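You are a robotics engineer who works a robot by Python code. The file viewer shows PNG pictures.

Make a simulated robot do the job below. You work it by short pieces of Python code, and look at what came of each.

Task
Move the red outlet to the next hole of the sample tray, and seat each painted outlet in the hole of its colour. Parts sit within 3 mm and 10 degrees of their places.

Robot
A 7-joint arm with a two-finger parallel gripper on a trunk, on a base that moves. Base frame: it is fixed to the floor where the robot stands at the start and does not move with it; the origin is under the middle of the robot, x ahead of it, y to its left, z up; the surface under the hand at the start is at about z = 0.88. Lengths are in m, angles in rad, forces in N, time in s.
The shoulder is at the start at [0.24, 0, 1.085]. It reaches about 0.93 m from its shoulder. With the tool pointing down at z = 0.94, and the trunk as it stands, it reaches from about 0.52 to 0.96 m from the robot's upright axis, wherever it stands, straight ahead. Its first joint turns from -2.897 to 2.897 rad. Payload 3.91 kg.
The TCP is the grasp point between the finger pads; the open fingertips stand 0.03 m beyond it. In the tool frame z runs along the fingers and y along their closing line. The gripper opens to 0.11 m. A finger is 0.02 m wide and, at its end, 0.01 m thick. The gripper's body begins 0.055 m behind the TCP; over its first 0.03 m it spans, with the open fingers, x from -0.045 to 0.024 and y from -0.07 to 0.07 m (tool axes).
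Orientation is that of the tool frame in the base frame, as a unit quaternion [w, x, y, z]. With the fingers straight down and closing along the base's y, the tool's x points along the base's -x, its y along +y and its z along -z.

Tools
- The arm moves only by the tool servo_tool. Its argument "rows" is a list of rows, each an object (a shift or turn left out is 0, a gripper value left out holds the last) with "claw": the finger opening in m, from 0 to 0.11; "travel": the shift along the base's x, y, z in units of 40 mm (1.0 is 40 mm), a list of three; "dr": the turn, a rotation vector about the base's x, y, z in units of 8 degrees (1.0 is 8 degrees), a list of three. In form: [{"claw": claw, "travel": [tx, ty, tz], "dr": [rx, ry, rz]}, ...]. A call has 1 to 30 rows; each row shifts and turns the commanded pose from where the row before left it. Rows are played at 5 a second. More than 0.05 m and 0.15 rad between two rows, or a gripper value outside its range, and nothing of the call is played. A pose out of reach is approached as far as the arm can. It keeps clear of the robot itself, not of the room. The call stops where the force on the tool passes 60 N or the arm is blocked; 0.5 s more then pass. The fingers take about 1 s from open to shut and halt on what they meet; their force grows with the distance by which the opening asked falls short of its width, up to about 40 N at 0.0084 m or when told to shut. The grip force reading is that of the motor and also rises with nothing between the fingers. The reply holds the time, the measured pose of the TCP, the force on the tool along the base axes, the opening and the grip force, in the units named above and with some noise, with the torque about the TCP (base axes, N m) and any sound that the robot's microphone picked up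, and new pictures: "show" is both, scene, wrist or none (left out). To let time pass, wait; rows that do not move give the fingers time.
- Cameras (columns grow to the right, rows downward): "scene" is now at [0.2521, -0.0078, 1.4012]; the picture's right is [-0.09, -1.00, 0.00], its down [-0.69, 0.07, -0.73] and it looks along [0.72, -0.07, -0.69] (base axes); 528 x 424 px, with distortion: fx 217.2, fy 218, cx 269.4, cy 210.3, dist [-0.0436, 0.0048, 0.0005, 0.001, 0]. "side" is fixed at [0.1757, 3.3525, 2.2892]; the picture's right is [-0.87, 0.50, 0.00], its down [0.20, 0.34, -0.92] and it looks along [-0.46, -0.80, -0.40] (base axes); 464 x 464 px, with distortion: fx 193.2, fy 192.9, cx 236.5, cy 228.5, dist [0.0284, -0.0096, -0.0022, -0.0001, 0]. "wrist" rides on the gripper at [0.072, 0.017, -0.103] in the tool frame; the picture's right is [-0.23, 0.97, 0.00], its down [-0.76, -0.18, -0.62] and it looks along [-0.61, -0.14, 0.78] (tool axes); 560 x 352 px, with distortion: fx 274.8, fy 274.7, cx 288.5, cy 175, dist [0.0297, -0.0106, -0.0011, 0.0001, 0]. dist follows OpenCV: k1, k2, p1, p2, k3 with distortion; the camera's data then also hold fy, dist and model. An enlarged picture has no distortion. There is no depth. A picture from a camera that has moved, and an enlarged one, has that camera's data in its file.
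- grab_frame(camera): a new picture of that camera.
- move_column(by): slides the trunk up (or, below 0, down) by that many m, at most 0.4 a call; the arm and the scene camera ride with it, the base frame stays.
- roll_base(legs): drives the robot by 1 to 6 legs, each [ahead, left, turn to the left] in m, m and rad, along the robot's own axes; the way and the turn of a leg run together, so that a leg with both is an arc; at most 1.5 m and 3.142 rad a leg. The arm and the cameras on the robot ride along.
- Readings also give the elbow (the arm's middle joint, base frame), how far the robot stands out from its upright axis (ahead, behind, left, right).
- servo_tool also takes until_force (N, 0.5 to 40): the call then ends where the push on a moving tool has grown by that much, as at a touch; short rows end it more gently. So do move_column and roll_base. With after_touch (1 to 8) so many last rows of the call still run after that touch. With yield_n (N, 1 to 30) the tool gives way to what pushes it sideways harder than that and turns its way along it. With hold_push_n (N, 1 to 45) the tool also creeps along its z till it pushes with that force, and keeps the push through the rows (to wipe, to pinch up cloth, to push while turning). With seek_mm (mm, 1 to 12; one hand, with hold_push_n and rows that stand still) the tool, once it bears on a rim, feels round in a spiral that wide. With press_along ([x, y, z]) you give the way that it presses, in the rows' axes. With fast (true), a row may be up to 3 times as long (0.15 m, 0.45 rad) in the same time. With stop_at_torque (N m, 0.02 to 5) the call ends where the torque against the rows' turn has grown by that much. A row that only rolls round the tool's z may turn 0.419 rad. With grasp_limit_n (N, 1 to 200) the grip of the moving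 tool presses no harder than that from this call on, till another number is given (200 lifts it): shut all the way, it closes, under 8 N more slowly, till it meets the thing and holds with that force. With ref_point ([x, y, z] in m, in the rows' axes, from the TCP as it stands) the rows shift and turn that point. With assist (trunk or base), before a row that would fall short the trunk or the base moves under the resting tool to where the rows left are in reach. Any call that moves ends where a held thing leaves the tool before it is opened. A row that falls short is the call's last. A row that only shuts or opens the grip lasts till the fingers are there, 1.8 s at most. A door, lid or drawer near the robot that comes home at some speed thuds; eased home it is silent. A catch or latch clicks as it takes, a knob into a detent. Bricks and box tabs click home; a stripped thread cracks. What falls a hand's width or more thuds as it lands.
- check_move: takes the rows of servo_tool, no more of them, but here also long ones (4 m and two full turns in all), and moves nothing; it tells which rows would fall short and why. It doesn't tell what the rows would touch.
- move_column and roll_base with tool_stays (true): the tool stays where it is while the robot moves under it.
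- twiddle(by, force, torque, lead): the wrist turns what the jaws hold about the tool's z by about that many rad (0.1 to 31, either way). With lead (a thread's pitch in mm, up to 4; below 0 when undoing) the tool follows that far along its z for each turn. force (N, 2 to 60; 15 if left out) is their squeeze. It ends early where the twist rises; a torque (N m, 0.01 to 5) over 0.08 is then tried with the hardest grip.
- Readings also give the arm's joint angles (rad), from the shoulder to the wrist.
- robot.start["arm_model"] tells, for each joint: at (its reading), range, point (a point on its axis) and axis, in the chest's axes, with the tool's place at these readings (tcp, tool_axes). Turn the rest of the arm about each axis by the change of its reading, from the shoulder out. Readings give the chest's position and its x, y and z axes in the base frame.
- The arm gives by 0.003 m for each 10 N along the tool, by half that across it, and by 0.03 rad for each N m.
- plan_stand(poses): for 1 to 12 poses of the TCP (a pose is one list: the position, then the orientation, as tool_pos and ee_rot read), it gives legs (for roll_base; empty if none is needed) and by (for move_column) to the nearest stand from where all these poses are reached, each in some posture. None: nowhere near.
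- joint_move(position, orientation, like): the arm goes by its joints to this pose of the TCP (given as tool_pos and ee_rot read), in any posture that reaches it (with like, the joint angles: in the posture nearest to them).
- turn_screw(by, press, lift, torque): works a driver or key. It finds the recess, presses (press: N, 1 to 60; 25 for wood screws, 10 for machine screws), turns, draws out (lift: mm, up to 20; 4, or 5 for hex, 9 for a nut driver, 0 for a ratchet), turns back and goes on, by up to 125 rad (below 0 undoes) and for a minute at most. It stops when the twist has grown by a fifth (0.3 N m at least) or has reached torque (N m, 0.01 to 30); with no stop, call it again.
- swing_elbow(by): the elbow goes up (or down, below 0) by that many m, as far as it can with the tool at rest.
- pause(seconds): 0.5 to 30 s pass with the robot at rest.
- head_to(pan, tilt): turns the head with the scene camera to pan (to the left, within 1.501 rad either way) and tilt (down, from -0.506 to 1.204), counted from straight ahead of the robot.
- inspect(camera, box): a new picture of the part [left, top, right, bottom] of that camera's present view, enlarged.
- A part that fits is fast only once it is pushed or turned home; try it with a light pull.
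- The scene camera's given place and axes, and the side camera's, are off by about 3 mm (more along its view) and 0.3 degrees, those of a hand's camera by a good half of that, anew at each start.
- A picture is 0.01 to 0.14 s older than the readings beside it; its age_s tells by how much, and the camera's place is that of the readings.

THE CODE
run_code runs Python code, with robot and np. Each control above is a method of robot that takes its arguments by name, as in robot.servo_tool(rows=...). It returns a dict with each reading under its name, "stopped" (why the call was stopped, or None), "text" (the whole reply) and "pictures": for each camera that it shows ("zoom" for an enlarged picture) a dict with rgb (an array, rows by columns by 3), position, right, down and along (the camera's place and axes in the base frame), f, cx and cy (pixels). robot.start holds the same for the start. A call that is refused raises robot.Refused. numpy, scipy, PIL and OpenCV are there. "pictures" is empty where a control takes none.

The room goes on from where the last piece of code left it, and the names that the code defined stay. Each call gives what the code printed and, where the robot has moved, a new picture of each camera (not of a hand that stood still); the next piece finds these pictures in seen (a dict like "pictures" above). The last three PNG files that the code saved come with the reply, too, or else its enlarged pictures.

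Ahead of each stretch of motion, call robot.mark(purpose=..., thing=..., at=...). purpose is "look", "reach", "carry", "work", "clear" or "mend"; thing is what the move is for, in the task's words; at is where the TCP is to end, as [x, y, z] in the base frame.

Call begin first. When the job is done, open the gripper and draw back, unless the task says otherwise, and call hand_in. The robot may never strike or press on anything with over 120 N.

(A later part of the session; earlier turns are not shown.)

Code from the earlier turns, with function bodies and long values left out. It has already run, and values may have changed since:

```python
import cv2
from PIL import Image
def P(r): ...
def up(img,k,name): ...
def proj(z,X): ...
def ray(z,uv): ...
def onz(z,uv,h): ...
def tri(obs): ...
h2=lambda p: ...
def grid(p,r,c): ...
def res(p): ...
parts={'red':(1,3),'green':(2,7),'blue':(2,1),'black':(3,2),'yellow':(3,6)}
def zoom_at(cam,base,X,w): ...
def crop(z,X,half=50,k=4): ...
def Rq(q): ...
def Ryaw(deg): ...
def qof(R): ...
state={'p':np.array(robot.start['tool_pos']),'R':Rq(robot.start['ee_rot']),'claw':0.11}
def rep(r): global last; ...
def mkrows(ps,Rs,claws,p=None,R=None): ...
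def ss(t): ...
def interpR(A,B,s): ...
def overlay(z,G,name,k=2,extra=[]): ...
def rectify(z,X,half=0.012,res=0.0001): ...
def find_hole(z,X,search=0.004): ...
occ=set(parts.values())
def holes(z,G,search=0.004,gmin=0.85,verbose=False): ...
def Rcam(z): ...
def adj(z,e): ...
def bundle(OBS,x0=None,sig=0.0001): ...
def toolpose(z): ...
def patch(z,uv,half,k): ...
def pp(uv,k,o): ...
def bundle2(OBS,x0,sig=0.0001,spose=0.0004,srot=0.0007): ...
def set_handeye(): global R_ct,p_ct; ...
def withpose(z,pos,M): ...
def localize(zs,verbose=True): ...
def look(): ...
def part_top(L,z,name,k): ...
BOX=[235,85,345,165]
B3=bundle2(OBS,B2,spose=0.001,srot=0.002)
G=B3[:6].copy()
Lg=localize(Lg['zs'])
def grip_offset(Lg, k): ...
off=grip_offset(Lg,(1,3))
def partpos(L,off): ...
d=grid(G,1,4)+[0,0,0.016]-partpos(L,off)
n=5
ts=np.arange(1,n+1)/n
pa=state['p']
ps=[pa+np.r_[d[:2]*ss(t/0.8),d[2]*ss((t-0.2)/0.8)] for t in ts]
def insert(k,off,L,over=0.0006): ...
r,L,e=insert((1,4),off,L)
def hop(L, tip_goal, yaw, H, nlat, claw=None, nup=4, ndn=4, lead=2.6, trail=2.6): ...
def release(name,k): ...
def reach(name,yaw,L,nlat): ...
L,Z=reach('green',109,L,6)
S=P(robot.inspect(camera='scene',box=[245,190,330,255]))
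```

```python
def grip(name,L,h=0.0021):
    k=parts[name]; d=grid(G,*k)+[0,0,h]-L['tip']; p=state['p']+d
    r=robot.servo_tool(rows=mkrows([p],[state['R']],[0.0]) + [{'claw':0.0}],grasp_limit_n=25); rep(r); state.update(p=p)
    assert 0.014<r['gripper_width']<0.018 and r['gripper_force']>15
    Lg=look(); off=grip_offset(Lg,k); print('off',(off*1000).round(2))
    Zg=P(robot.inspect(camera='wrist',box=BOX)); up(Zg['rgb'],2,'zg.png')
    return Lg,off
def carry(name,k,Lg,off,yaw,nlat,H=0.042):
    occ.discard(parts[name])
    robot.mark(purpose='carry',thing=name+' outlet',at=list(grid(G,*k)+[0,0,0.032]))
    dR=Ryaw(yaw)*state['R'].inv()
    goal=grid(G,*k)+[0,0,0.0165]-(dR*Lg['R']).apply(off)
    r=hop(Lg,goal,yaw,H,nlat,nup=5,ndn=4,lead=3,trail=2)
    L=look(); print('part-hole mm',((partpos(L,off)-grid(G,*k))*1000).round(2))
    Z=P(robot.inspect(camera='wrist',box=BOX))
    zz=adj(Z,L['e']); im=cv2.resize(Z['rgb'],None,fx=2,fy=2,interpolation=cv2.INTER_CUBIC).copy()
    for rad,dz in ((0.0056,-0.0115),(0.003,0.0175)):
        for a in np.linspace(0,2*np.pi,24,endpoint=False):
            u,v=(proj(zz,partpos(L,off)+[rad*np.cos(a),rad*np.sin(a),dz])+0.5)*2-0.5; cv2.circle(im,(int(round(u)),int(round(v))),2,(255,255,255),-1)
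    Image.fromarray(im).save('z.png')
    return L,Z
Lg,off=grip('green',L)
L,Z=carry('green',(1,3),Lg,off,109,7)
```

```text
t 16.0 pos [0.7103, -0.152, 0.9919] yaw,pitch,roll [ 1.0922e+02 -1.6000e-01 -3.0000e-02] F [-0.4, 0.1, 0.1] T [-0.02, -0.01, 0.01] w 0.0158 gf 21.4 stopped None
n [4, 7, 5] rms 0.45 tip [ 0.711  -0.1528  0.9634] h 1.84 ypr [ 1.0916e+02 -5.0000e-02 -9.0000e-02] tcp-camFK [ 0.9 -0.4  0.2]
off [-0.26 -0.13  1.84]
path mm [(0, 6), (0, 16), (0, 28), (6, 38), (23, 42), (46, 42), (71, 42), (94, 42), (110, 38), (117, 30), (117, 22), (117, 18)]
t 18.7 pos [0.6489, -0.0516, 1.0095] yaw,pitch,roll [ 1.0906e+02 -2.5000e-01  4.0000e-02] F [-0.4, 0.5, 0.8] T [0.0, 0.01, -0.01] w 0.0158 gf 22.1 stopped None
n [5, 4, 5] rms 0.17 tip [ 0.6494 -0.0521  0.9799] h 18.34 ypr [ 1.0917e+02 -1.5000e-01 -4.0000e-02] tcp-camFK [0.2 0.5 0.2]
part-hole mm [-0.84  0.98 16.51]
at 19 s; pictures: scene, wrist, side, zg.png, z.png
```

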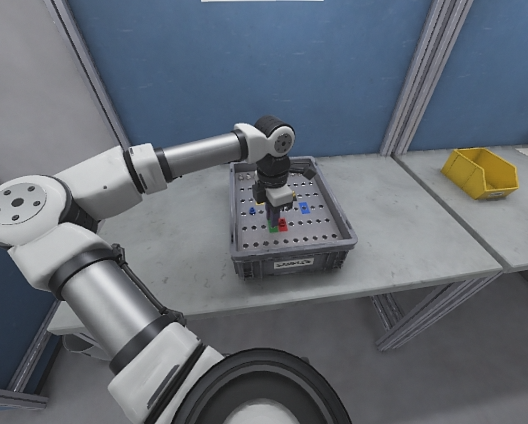

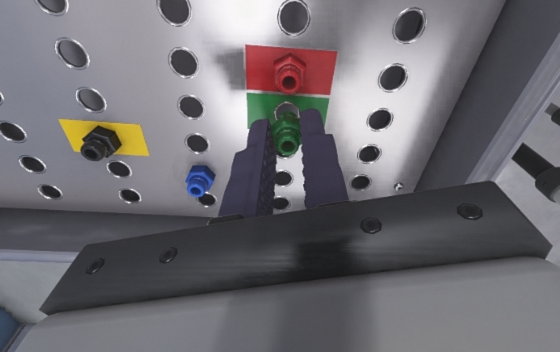

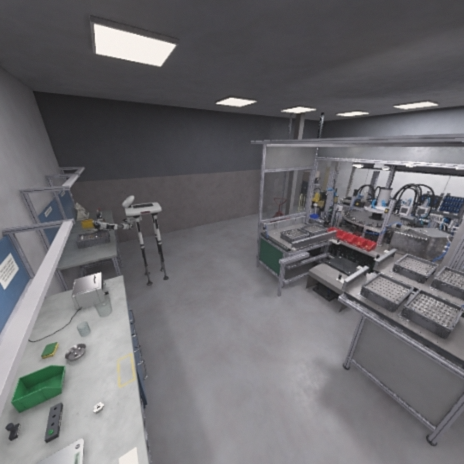

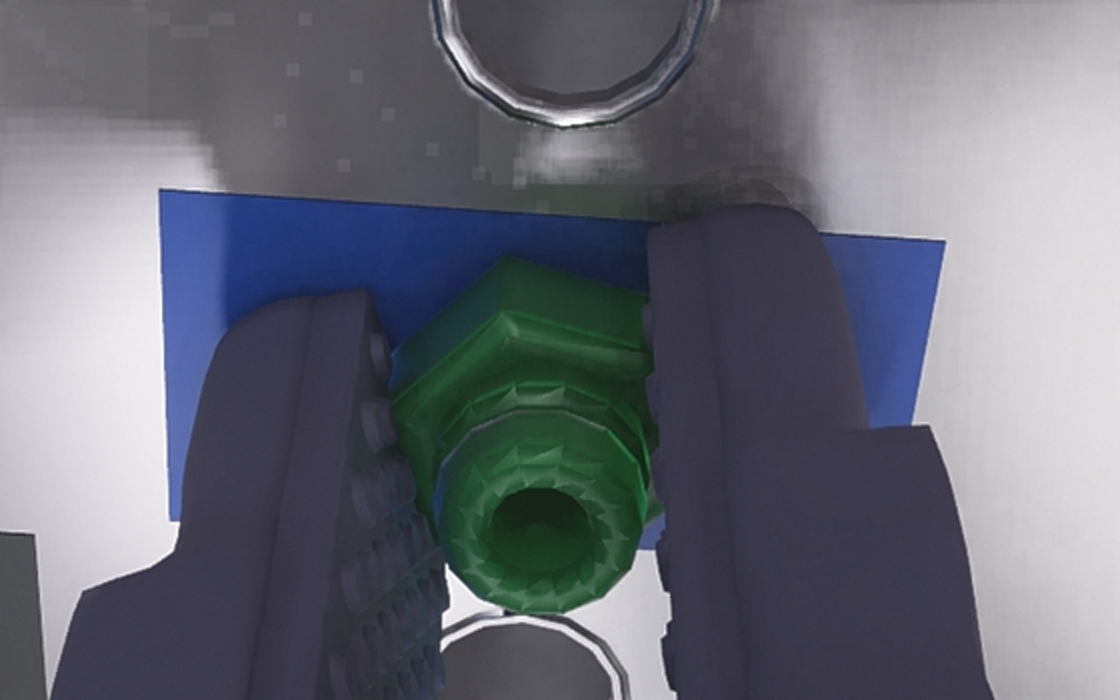

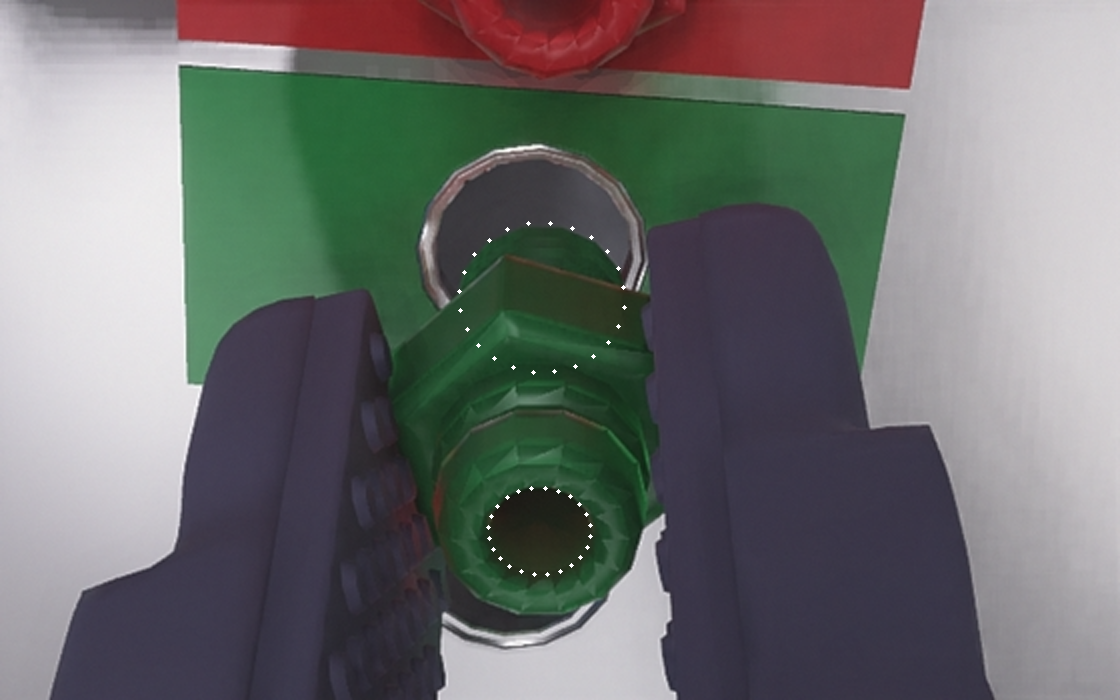

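```python
r,L,e=insert((1,3),off,L)
assert abs(e[2])<0.8 and np.hypot(*e[:2])<1.0 and r['stopped'] is None
release('green',(1,3))
L,Z=reach('blue',68,L,7)
S=P(robot.inspect(camera='scene',box=[240,190,325,255])); up(S['rgb'],2,'s.png')
```

```text
t 20.0 pos [0.6499, -0.053, 0.9921] yaw,pitch,roll [ 1.0928e+02 -1.6000e-01 -3.0000e-02] F [0.4, -1.1, -0.7] T [0.0, 0.01, 0.0] w 0.0158 gf 21.9 stopped None
t: 20.0
n [3, 4, 7] rms 0.2 tip [ 0.6508 -0.0534  0.9633] h 1.72 ypr [ 1.0918e+02 -1.1000e-01 -5.0000e-02] tcp-camFK [ 0.7 -0.3 -0.1]
part-hole mm [ 0.59 -0.31 -0.11]
t 20.8 pos [0.6498, -0.053, 0.9921] yaw,pitch,roll [ 1.0928e+02 -1.6000e-01 -3.0000e-02] F [-0.2, -0.5, -0.7] T [-0.02, -0.02, -0.02] w 0.0321 gf 0.0 stopped None
path mm [(0, 7), (0, 19), (1, 31), (8, 36), (22, 36), (38, 36), (55, 36), (68, 36), (76, 31), (77, 19), (77, 8), (77, 3)]
Traceback (most recent call last):
  File "code19", line 5, in <module>
    L,Z=reach('blue',68,L,7)
        ~~~~~^^^^^^^^^^^^^^^
  File "code17", line 18, in reach
    r=hop(L,goal,yaw,0.036,nlat)
  File "code17", line 11, in hop
    r=robot.servo_tool(rows=mkrows(ps,Rs,[claw]*N)); rep(r); state.update(p=ps[-1],R=Rt); return r
Refused: row 6 steps farther than a row can; nothing moved
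at 21 s; pictures: scene, wrist, side, zin.png
```

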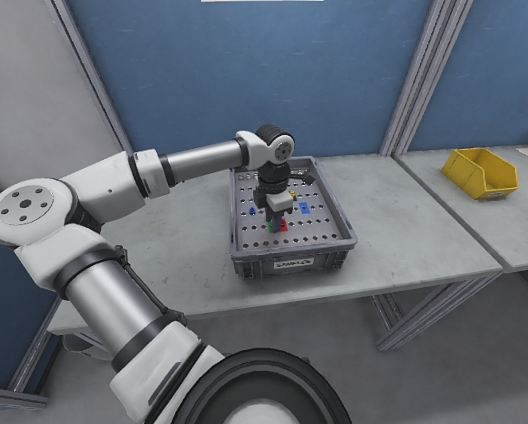

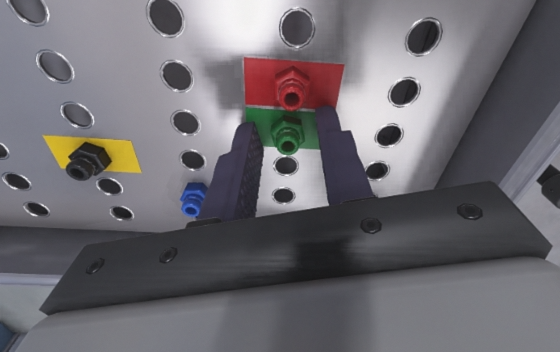

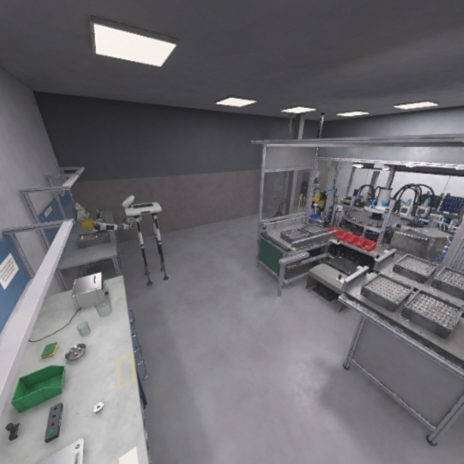

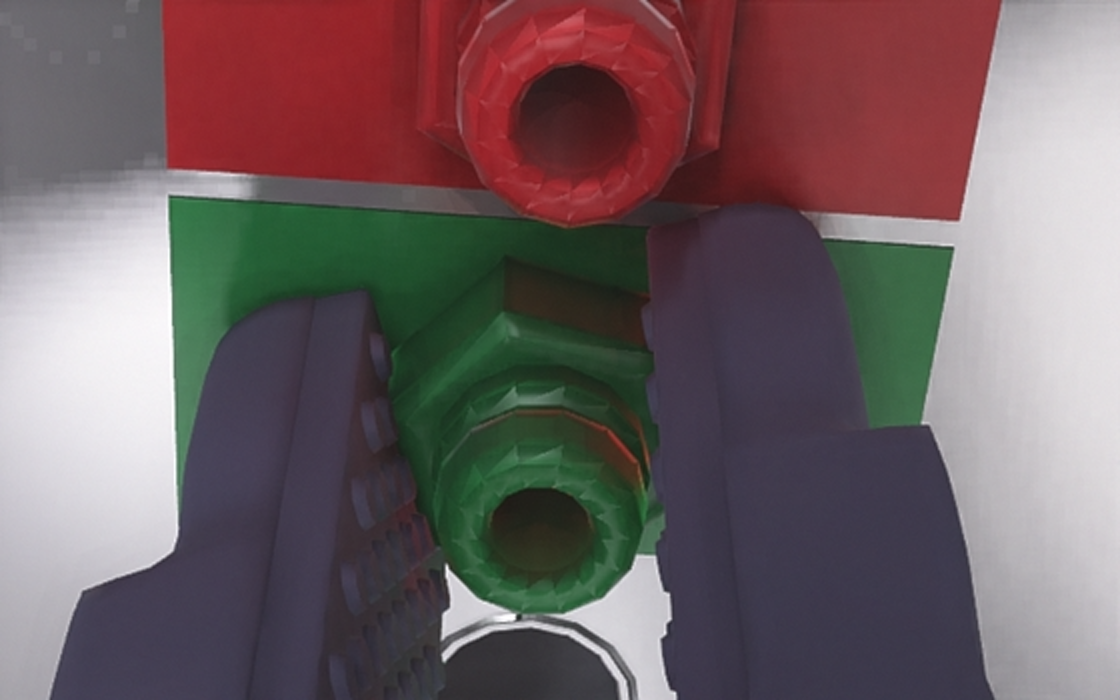

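```python
L,Z=reach('blue',68,L,9)
S=P(robot.inspect(camera='scene',box=[240,190,325,255])); up(S['rgb'],2,'s.png')
```

```text
path mm [(0, 7), (0, 19), (0, 31), (5, 36), (14, 36), (25, 36), (38, 36), (51, 36), (63, 36), (71, 36), (76, 31), (77, 19), (77, 8), (77, 3)]
t 23.9 pos [0.7045, 0.0005, 0.9935] yaw,pitch,roll [68.14  0.19  0.13] F [-0.6, -0.8, -0.9] T [0.03, -0.03, -0.03] w 0.0321 gf 0.0 stopped None
n [6, 3, 2] rms 0.25 tip [7.050e-01 8.000e-04 9.643e-01] h 2.68 ypr [68.06  0.09  0.16] tcp-camFK [0.4 0.6 0.4]
tip-hole mm [-0.54  0.63  2.68]
at 24 s; pictures: scene, wrist, side, z.png, s.png
```

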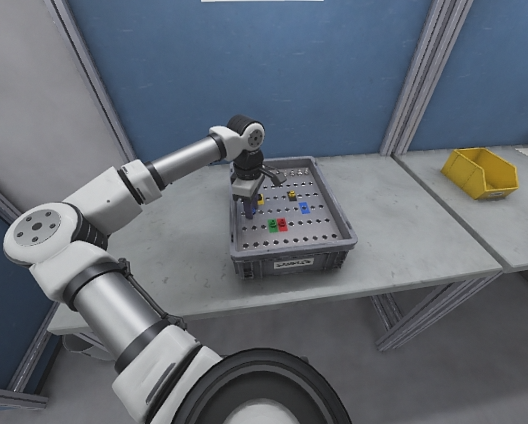

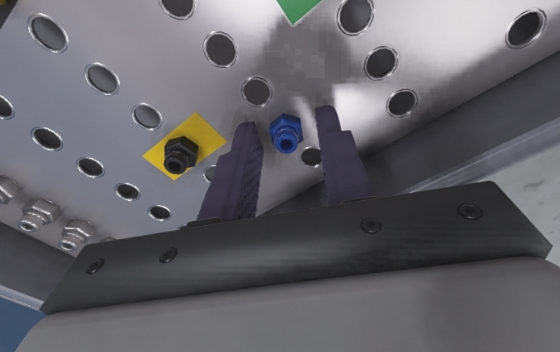

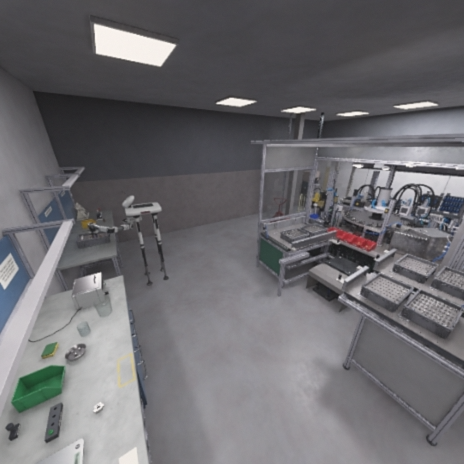

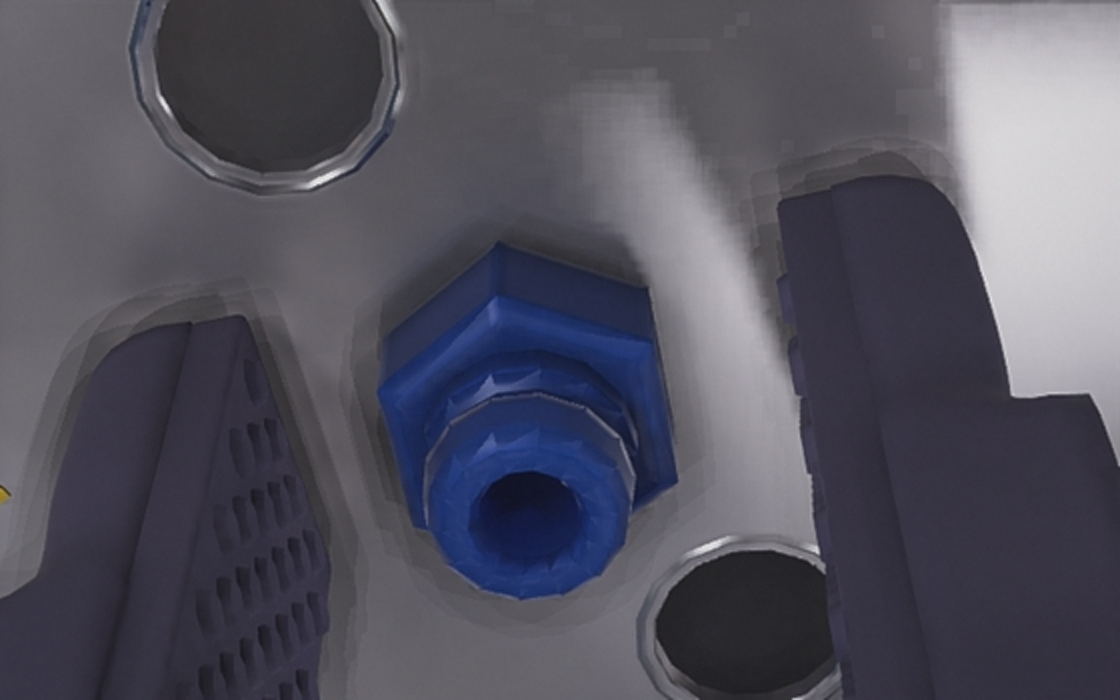

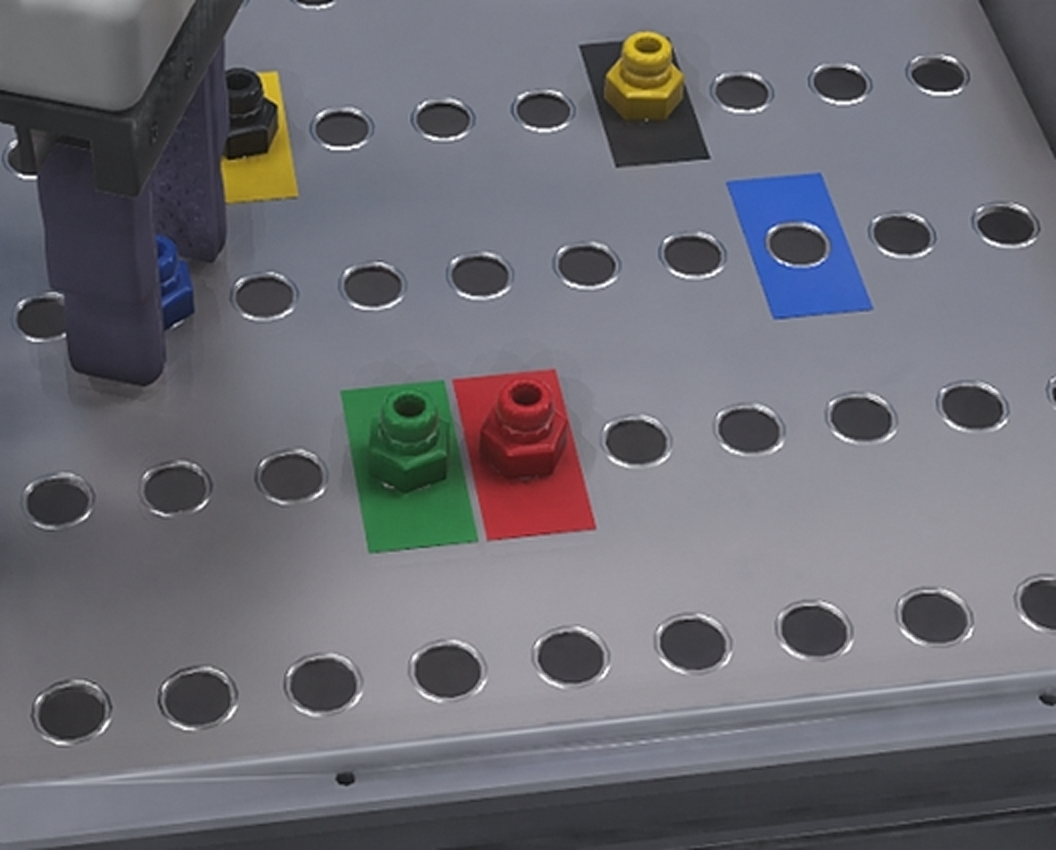

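```python
Lg,off=grip('blue',L)
L,Z=carry('blue',(2,7),Lg,off,68,8,H=0.035)
```

```text
t 25.5 pos [0.7041, 0.001, 0.9926] yaw,pitch,roll [68.08  0.19  0.13] F [-0.1, -0.2, 0.0] T [-0.02, 0.0, -0.04] w 0.0157 gf 21.9 stopped None
n [6, 3, 2] rms 0.26 tip [ 7.060e-01 -4.000e-04  9.635e-01] h 1.92 ypr [68.06  0.11  0.17] tcp-camFK [1.1 0.8 1. ]
off [-0.35  0.63  1.93]
path mm [(0, 5), (0, 14), (0, 23), (7, 32), (24, 35), (48, 35), (76, 35), (104, 35), (129, 35), (146, 32), (153, 27), (153, 21), (153, 18)]
t 28.5 pos [0.7105, -0.1528, 1.0083] yaw,pitch,roll [68.14  0.19  0.13] F [0.1, 0.3, -0.5] T [0.01, -0.01, 0.02] w 0.0157 gf 22.2 stopped None
n [4, 7, 5] rms 0.16 tip [ 0.7114 -0.1534  0.9797] h 18.12 ypr [68.07  0.09  0.17] tcp-camFK [2.  0.4 0.2]
part-hole mm [-0.16 -0.39 16.19]
at 29 s; pictures: scene, wrist, side, zg.png, z.png
```

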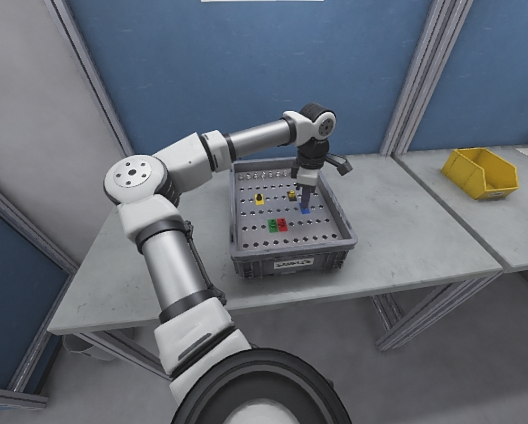

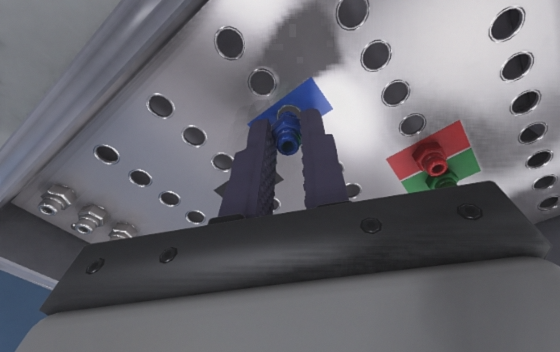

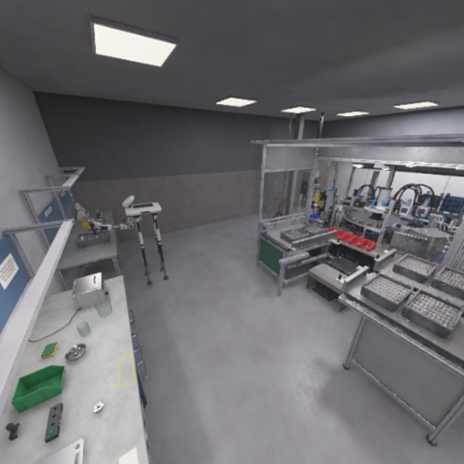

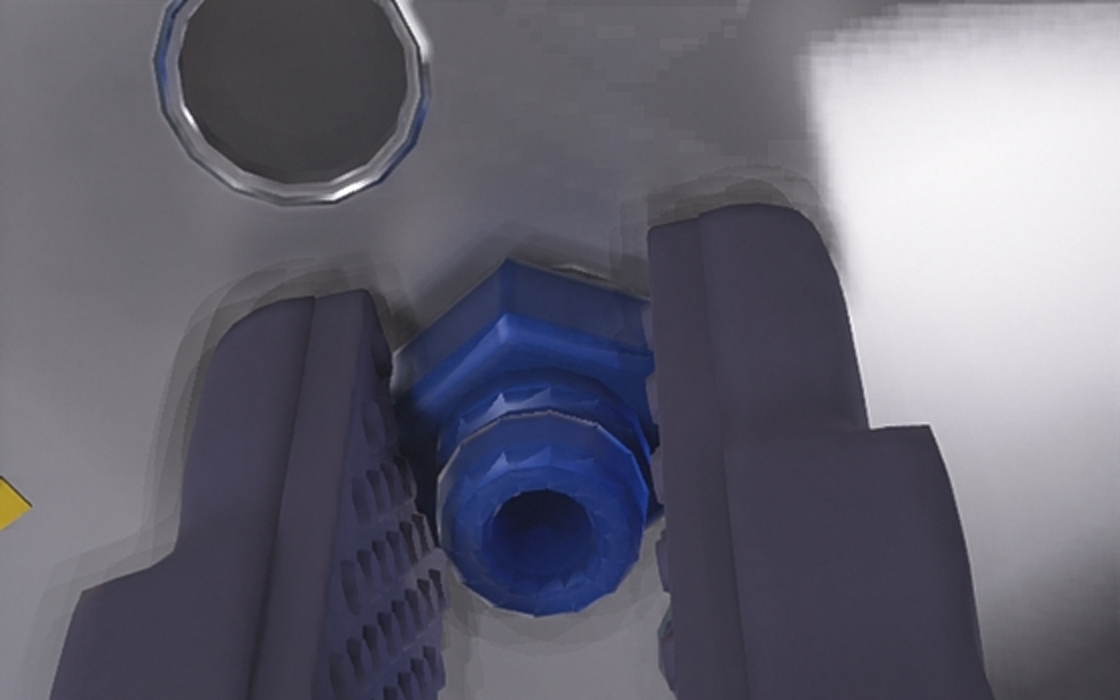

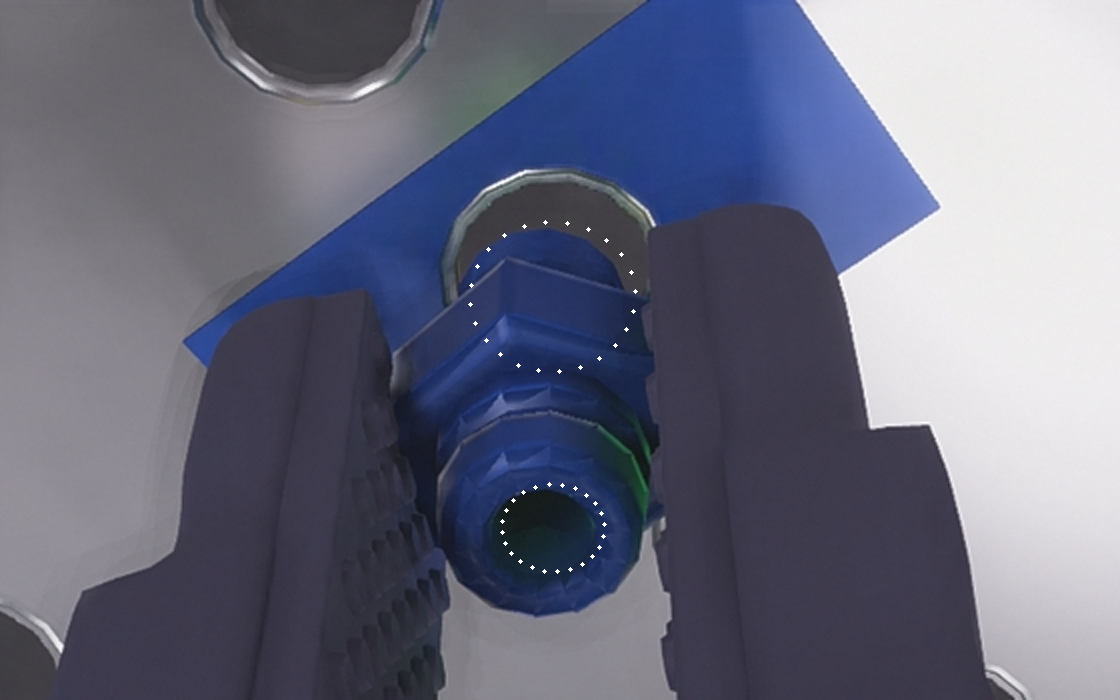

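```python
def off_from_bore(L,Z,off,uv):
    zz=adj(Z,L['e']); b=partpos(L,off); X=onz(zz,h2(uv),b[2]+0.0175); X[2]=b[2]
    o=L['R'].inv().apply(X-L['tip']); print('off',(o*1000).round(2)); return o
off=off_from_bore(L,Z,off,(540,535))
print('part-hole mm',((partpos(L,off)-grid(G,2,7))*1000).round(2))
def insert(k,off,L,over=0.0006,bias=(-0.00025,0.0001)):
    d=grid(G,*k)-partpos(L,off); d[2]-=over; d[:2]+=bias
    pa=state['p']; fz=[0.12,0.38,0.68,0.9,1.0]
    ps=[pa+np.r_[d[:2],d[2]*f] for f in fz]
    r=robot.servo_tool(rows=mkrows(ps,[state['R']]*5,[None]*5),until_force=6); rep(r)
    L2=look(); e=(partpos(L2,off)-grid(G,*k))*1000; print('part-hole mm',e.round(2))
    state.update(p=ps[-1])
    Z=P(robot.inspect(camera='wrist',box=BOX)); up(Z['rgb'],2,'zin.png')
    return r,L2,e
r,L,e=insert((2,7),off,L)
assert abs(e[2])<0.8 and np.hypot(*e[:2])<1.0 and r['stopped'] is None
release('blue',(2,7))
L,Z=reach('yellow',82,L,5)
S=P(robot.inspect(camera='scene',box=[240,180,325,245])); up(S['rgb'],2,'s.png')
```

```text
off [-0.63 -0.22  1.92]
part-hole mm [ 0.73 -0.45 16.19]
t 30.0 pos [0.7094, -0.1516, 0.9928] yaw,pitch,roll [68.08  0.19  0.13] F [0.4, 0.0, 1.4] T [0.0, -0.01, 0.01] w 0.0157 gf 22.0 stopped None
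n [4, 4, 2] rms 0.19 tip [ 0.7101 -0.1528  0.9634] h 1.86 ypr [68.06  0.09  0.15] tcp-camFK [ 1.6 -0.8  0.7]
part-hole mm [-0.51  0.16 -0.06]
t 30.8 pos [0.7094, -0.1515, 0.9928] yaw,pitch,roll [68.08  0.19  0.13] F [-0.7, -0.4, 0.8] T [0.01, -0.01, -0.01] w 0.0321 gf 0.0 stopped None
path mm [(0, 7), (0, 19), (1, 31), (13, 36), (32, 36), (50, 36), (62, 31), (64, 19), (64, 8), (64, 3)]
t 33.2 pos [0.7654, -0.1237, 0.993] yaw,pitch,roll [81.89  0.24 -0.1 ] F [0.2, 0.3, -0.2] T [0.0, -0.05, -0.01] w 0.0321 gf 0.1 stopped None
n [5, 5, 5] rms 0.15 tip [ 0.7671 -0.1254  0.9639] h 2.34 ypr [81.95  0.23 -0.12] tcp-camFK [ 1.7 -0.5 -0.5]
tip-hole mm [-0.15 -0.47  2.34]
at 33 s; pictures: scene, wrist, side, zin.png, z.png, s.png
```

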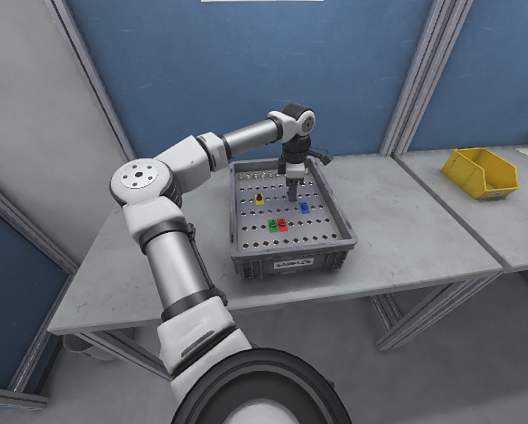

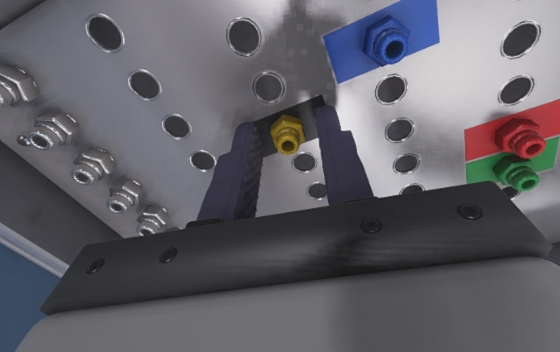

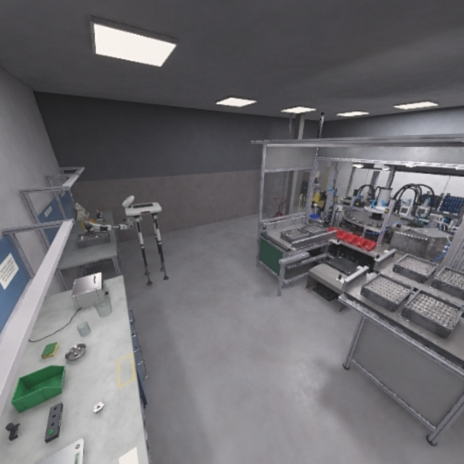

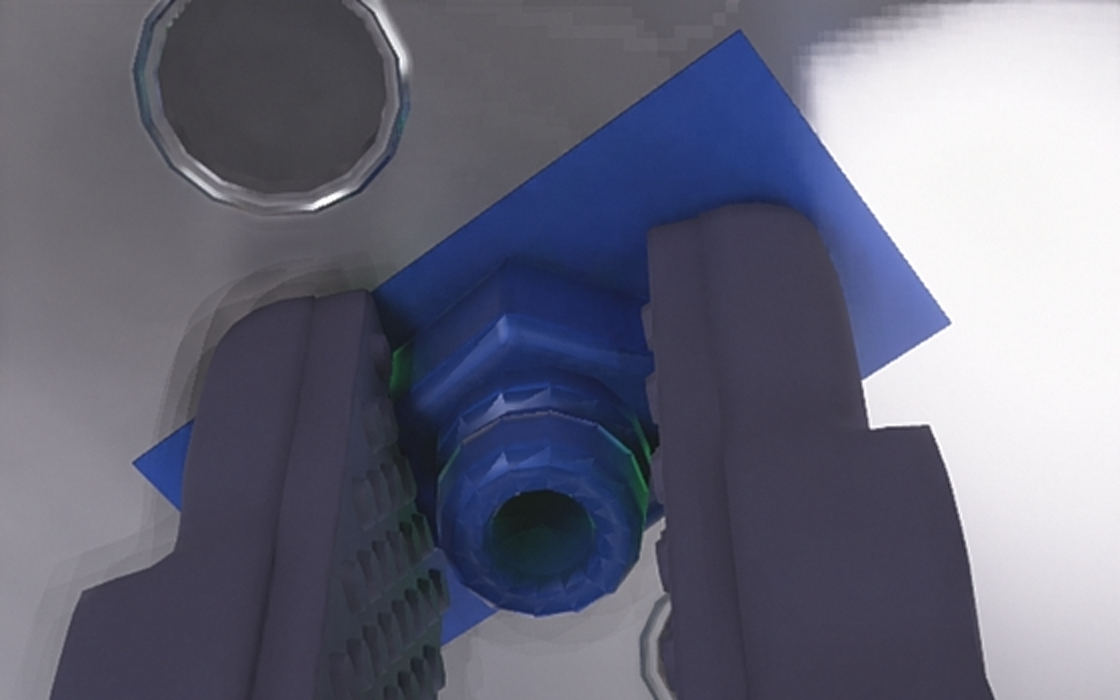

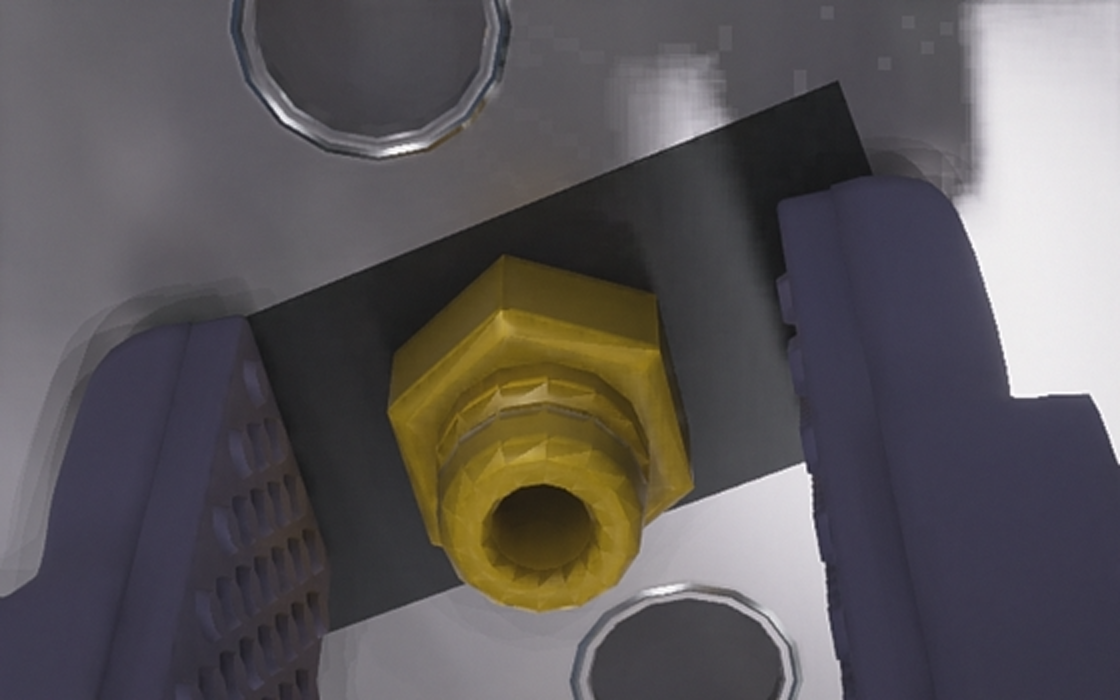

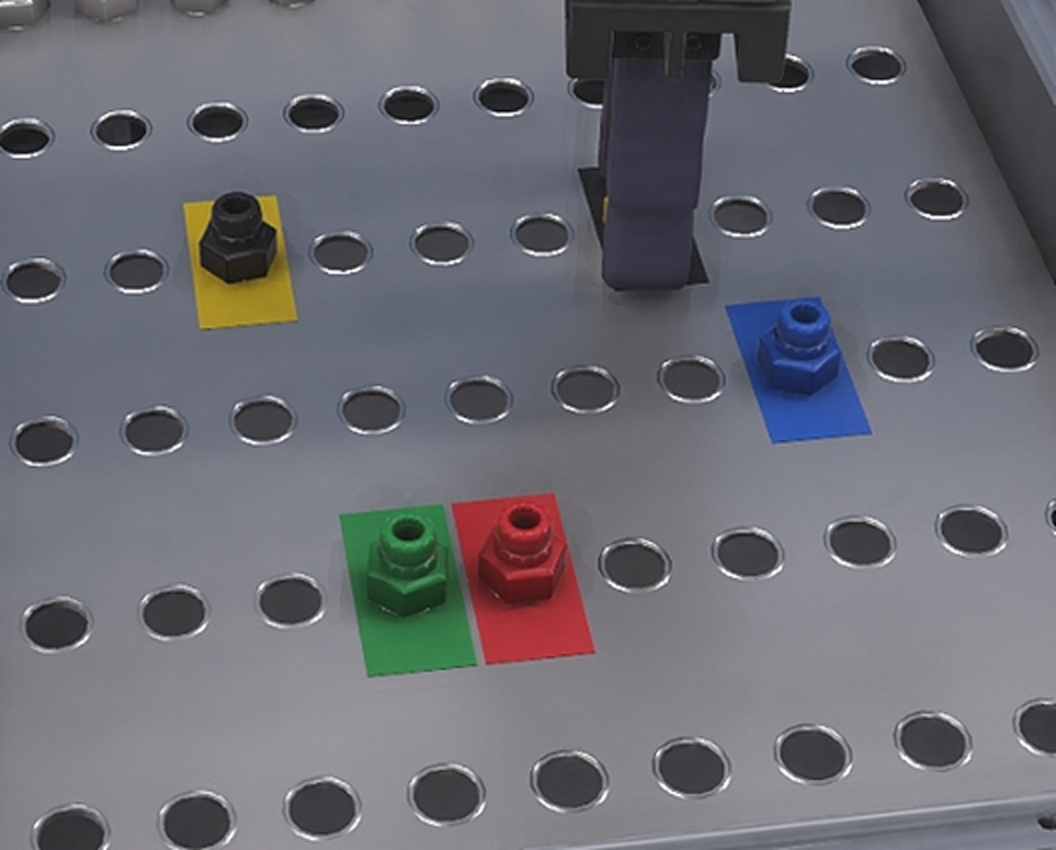

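```python
def grip(name,L,h=0.0021):
    k=parts[name]; d=grid(G,*k)+[0,0,h]-L['tip']
    d=np.where(np.abs(d)<0.0005,0,0.7*d); p=state['p']+d
    rows=(mkrows([p],[state['R']],[0.0]) if d.any() else [])+[{'claw':0.0}]
    r=robot.servo_tool(rows=rows,grasp_limit_n=25); rep(r); state.update(p=p)
    assert 0.014<r['gripper_width']<0.018 and r['gripper_force']>15
    Lg=look(); off=grip_offset(Lg,k); print('off',(off*1000).round(2)); off[1]=-0.00018
    Zg=P(robot.inspect(camera='wrist',box=BOX)); up(Zg['rgb'],2,'zg.png')
    return Lg,off
Lg,off=grip('yellow',L)
L,Z=carry('yellow',(3,4),Lg,off,82,4,H=0.032)
```

```text
t 34.6 pos [0.7654, -0.1236, 0.993] yaw,pitch,roll [81.89  0.24 -0.1 ] F [0.4, -0.1, -0.4] T [-0.01, -0.04, -0.02] w 0.016 gf 22.6 stopped None
n [5, 4, 4] rms 0.16 tip [ 0.7671 -0.1254  0.9639] h 2.3 ypr [81.95  0.25 -0.13] tcp-camFK [ 1.7 -0.4 -0.6]
off [-0.46 -0.1   2.29]
path mm [(0, 5), (0, 13), (0, 22), (8, 29), (25, 32), (43, 30), (51, 25), (51, 21), (51, 19)]
t 36.7 pos [0.7643, -0.0723, 1.0094] yaw,pitch,roll [81.89  0.24 -0.1 ] F [0.3, 0.6, -0.3] T [0.01, 0.04, 0.0] w 0.016 gf 22.0 stopped None
n [5, 6, 4] rms 0.18 tip [ 0.7655 -0.0737  0.9802] h 18.58 ypr [81.96  0.23 -0.14] tcp-camFK [ 0.6  0.4 -0.8]
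part-hole mm [ 0.33  0.75 16.28]
at 37 s; pictures: scene, wrist, side, zg.png, z.png
```

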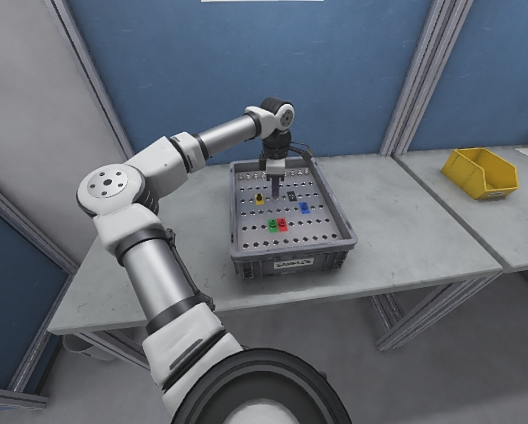

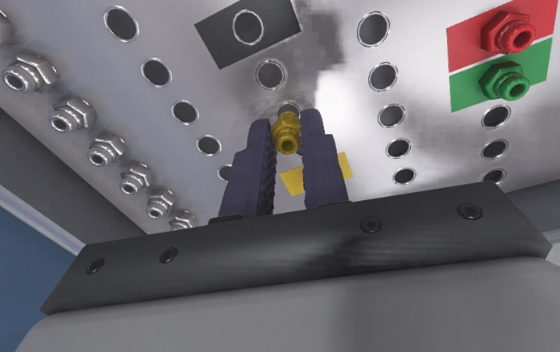

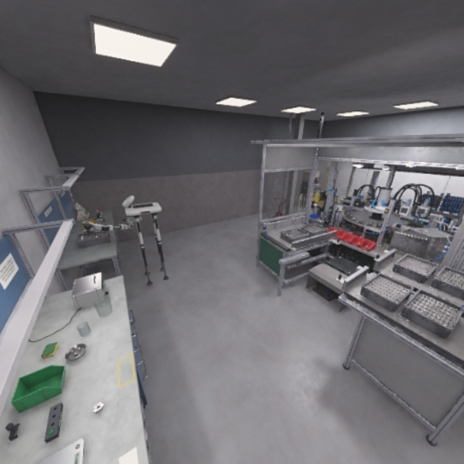

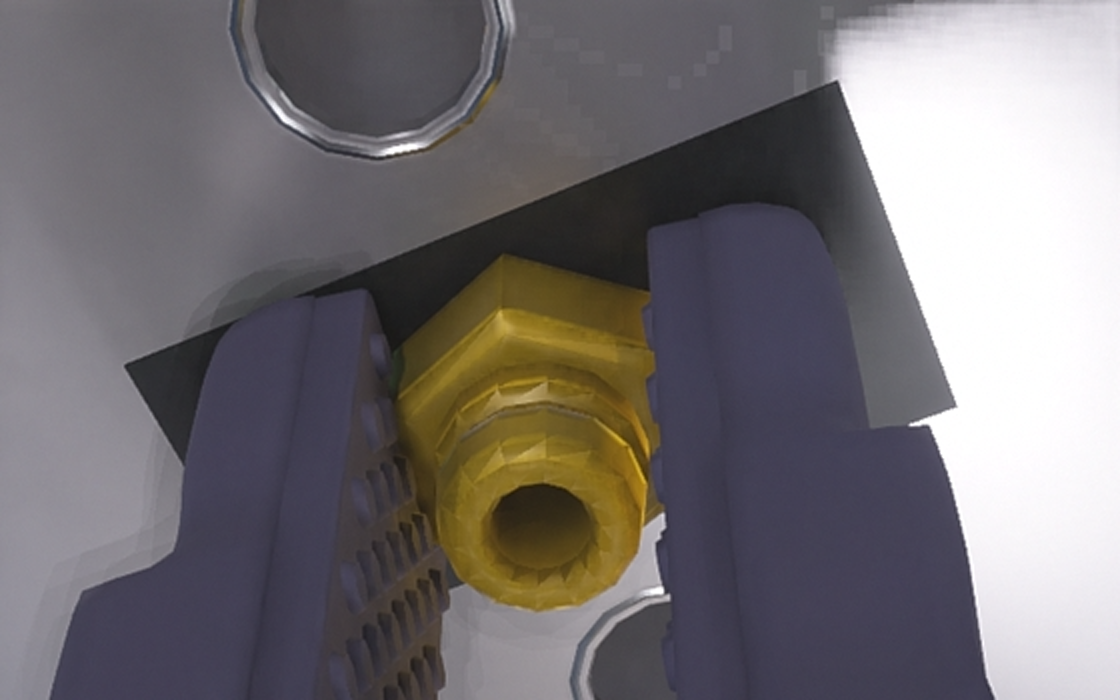

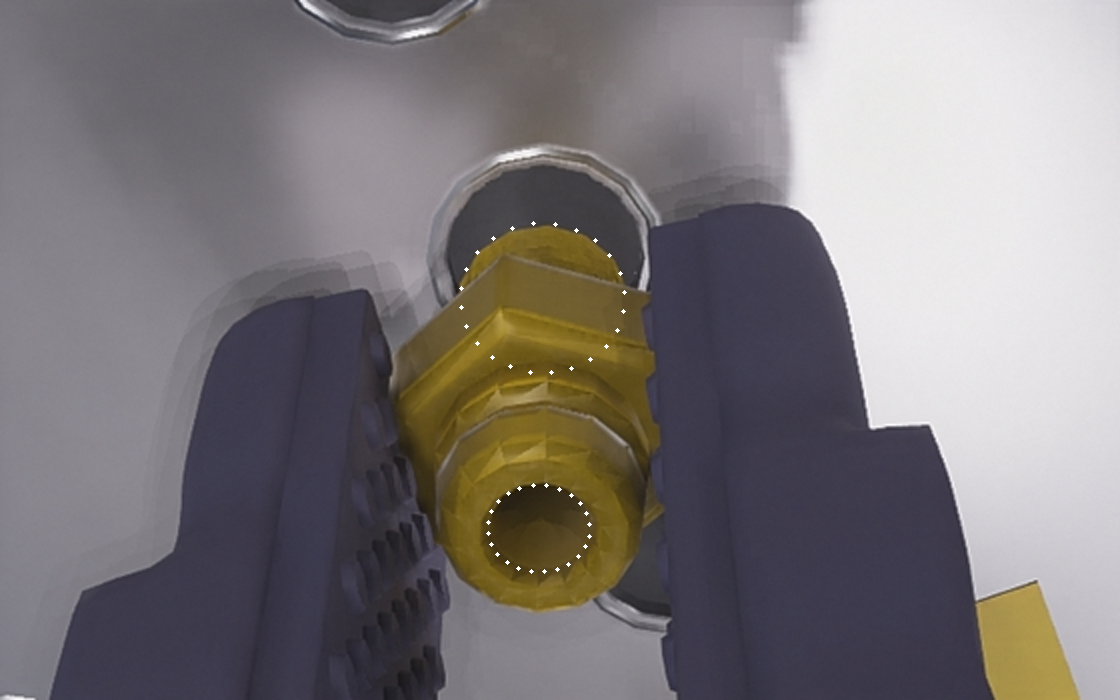

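```python
def soft_bias(k,off,L,g=0.25): return -g*(grid(G,*k)-partpos(L,off))[:2]
r,L,e=insert((3,4),off,L,bias=soft_bias((3,4),off,L))
assert abs(e[2])<0.8 and np.hypot(*e[:2])<1.0 and r['stopped'] is None
release('yellow',(3,4))
L,Z=reach('black',100,L,5)
S=P(robot.inspect(camera='scene',box=[240,180,325,245])); up(S['rgb'],2,'s.png')
```

```text
t 38.0 pos [0.7637, -0.0735, 0.9923] yaw,pitch,roll [81.89  0.24 -0.1 ] F [0.6, -0.8, 0.8] T [-0.01, 0.0, 0.02] w 0.016 gf 22.1 stopped None
n [5, 4, 4] rms 0.2 tip [ 0.7652 -0.0746  0.9639] h 2.28 ypr [81.93  0.19 -0.12] tcp-camFK [-0.1  0.2  0.8]
part-hole mm [ 0.06 -0.08 -0.02]
t 38.5 pos [0.7636, -0.0734, 0.9921] yaw,pitch,roll [81.89  0.24 -0.1 ] F [0.6, -0.1, 0.1] T [0.0, 0.01, -0.02] w 0.0321 gf 0.1 stopped None
path mm [(0, 8), (0, 19), (1, 31), (11, 36), (26, 36), (41, 36), (50, 31), (51, 19), (51, 8), (51, 3)]
t 40.9 pos [0.763, -0.0209, 0.9922] yaw,pitch,roll [1.0014e+02 1.6000e-01 1.0000e-02] F [0.1, 0.0, -0.4] T [0.04, 0.0, 0.03] w 0.0321 gf 0.0 stopped None
n [3, 6, 7] rms 0.15 tip [ 0.7635 -0.0223  0.9641] h 2.54 ypr [ 1.0012e+02  2.8000e-01 -1.0000e-02] tcp-camFK [ 2.  -0.1  0.8]
tip-hole mm [-0.03  0.86  2.54]
at 41 s; pictures: scene, wrist, side, zin.png, z.png, s.png
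```

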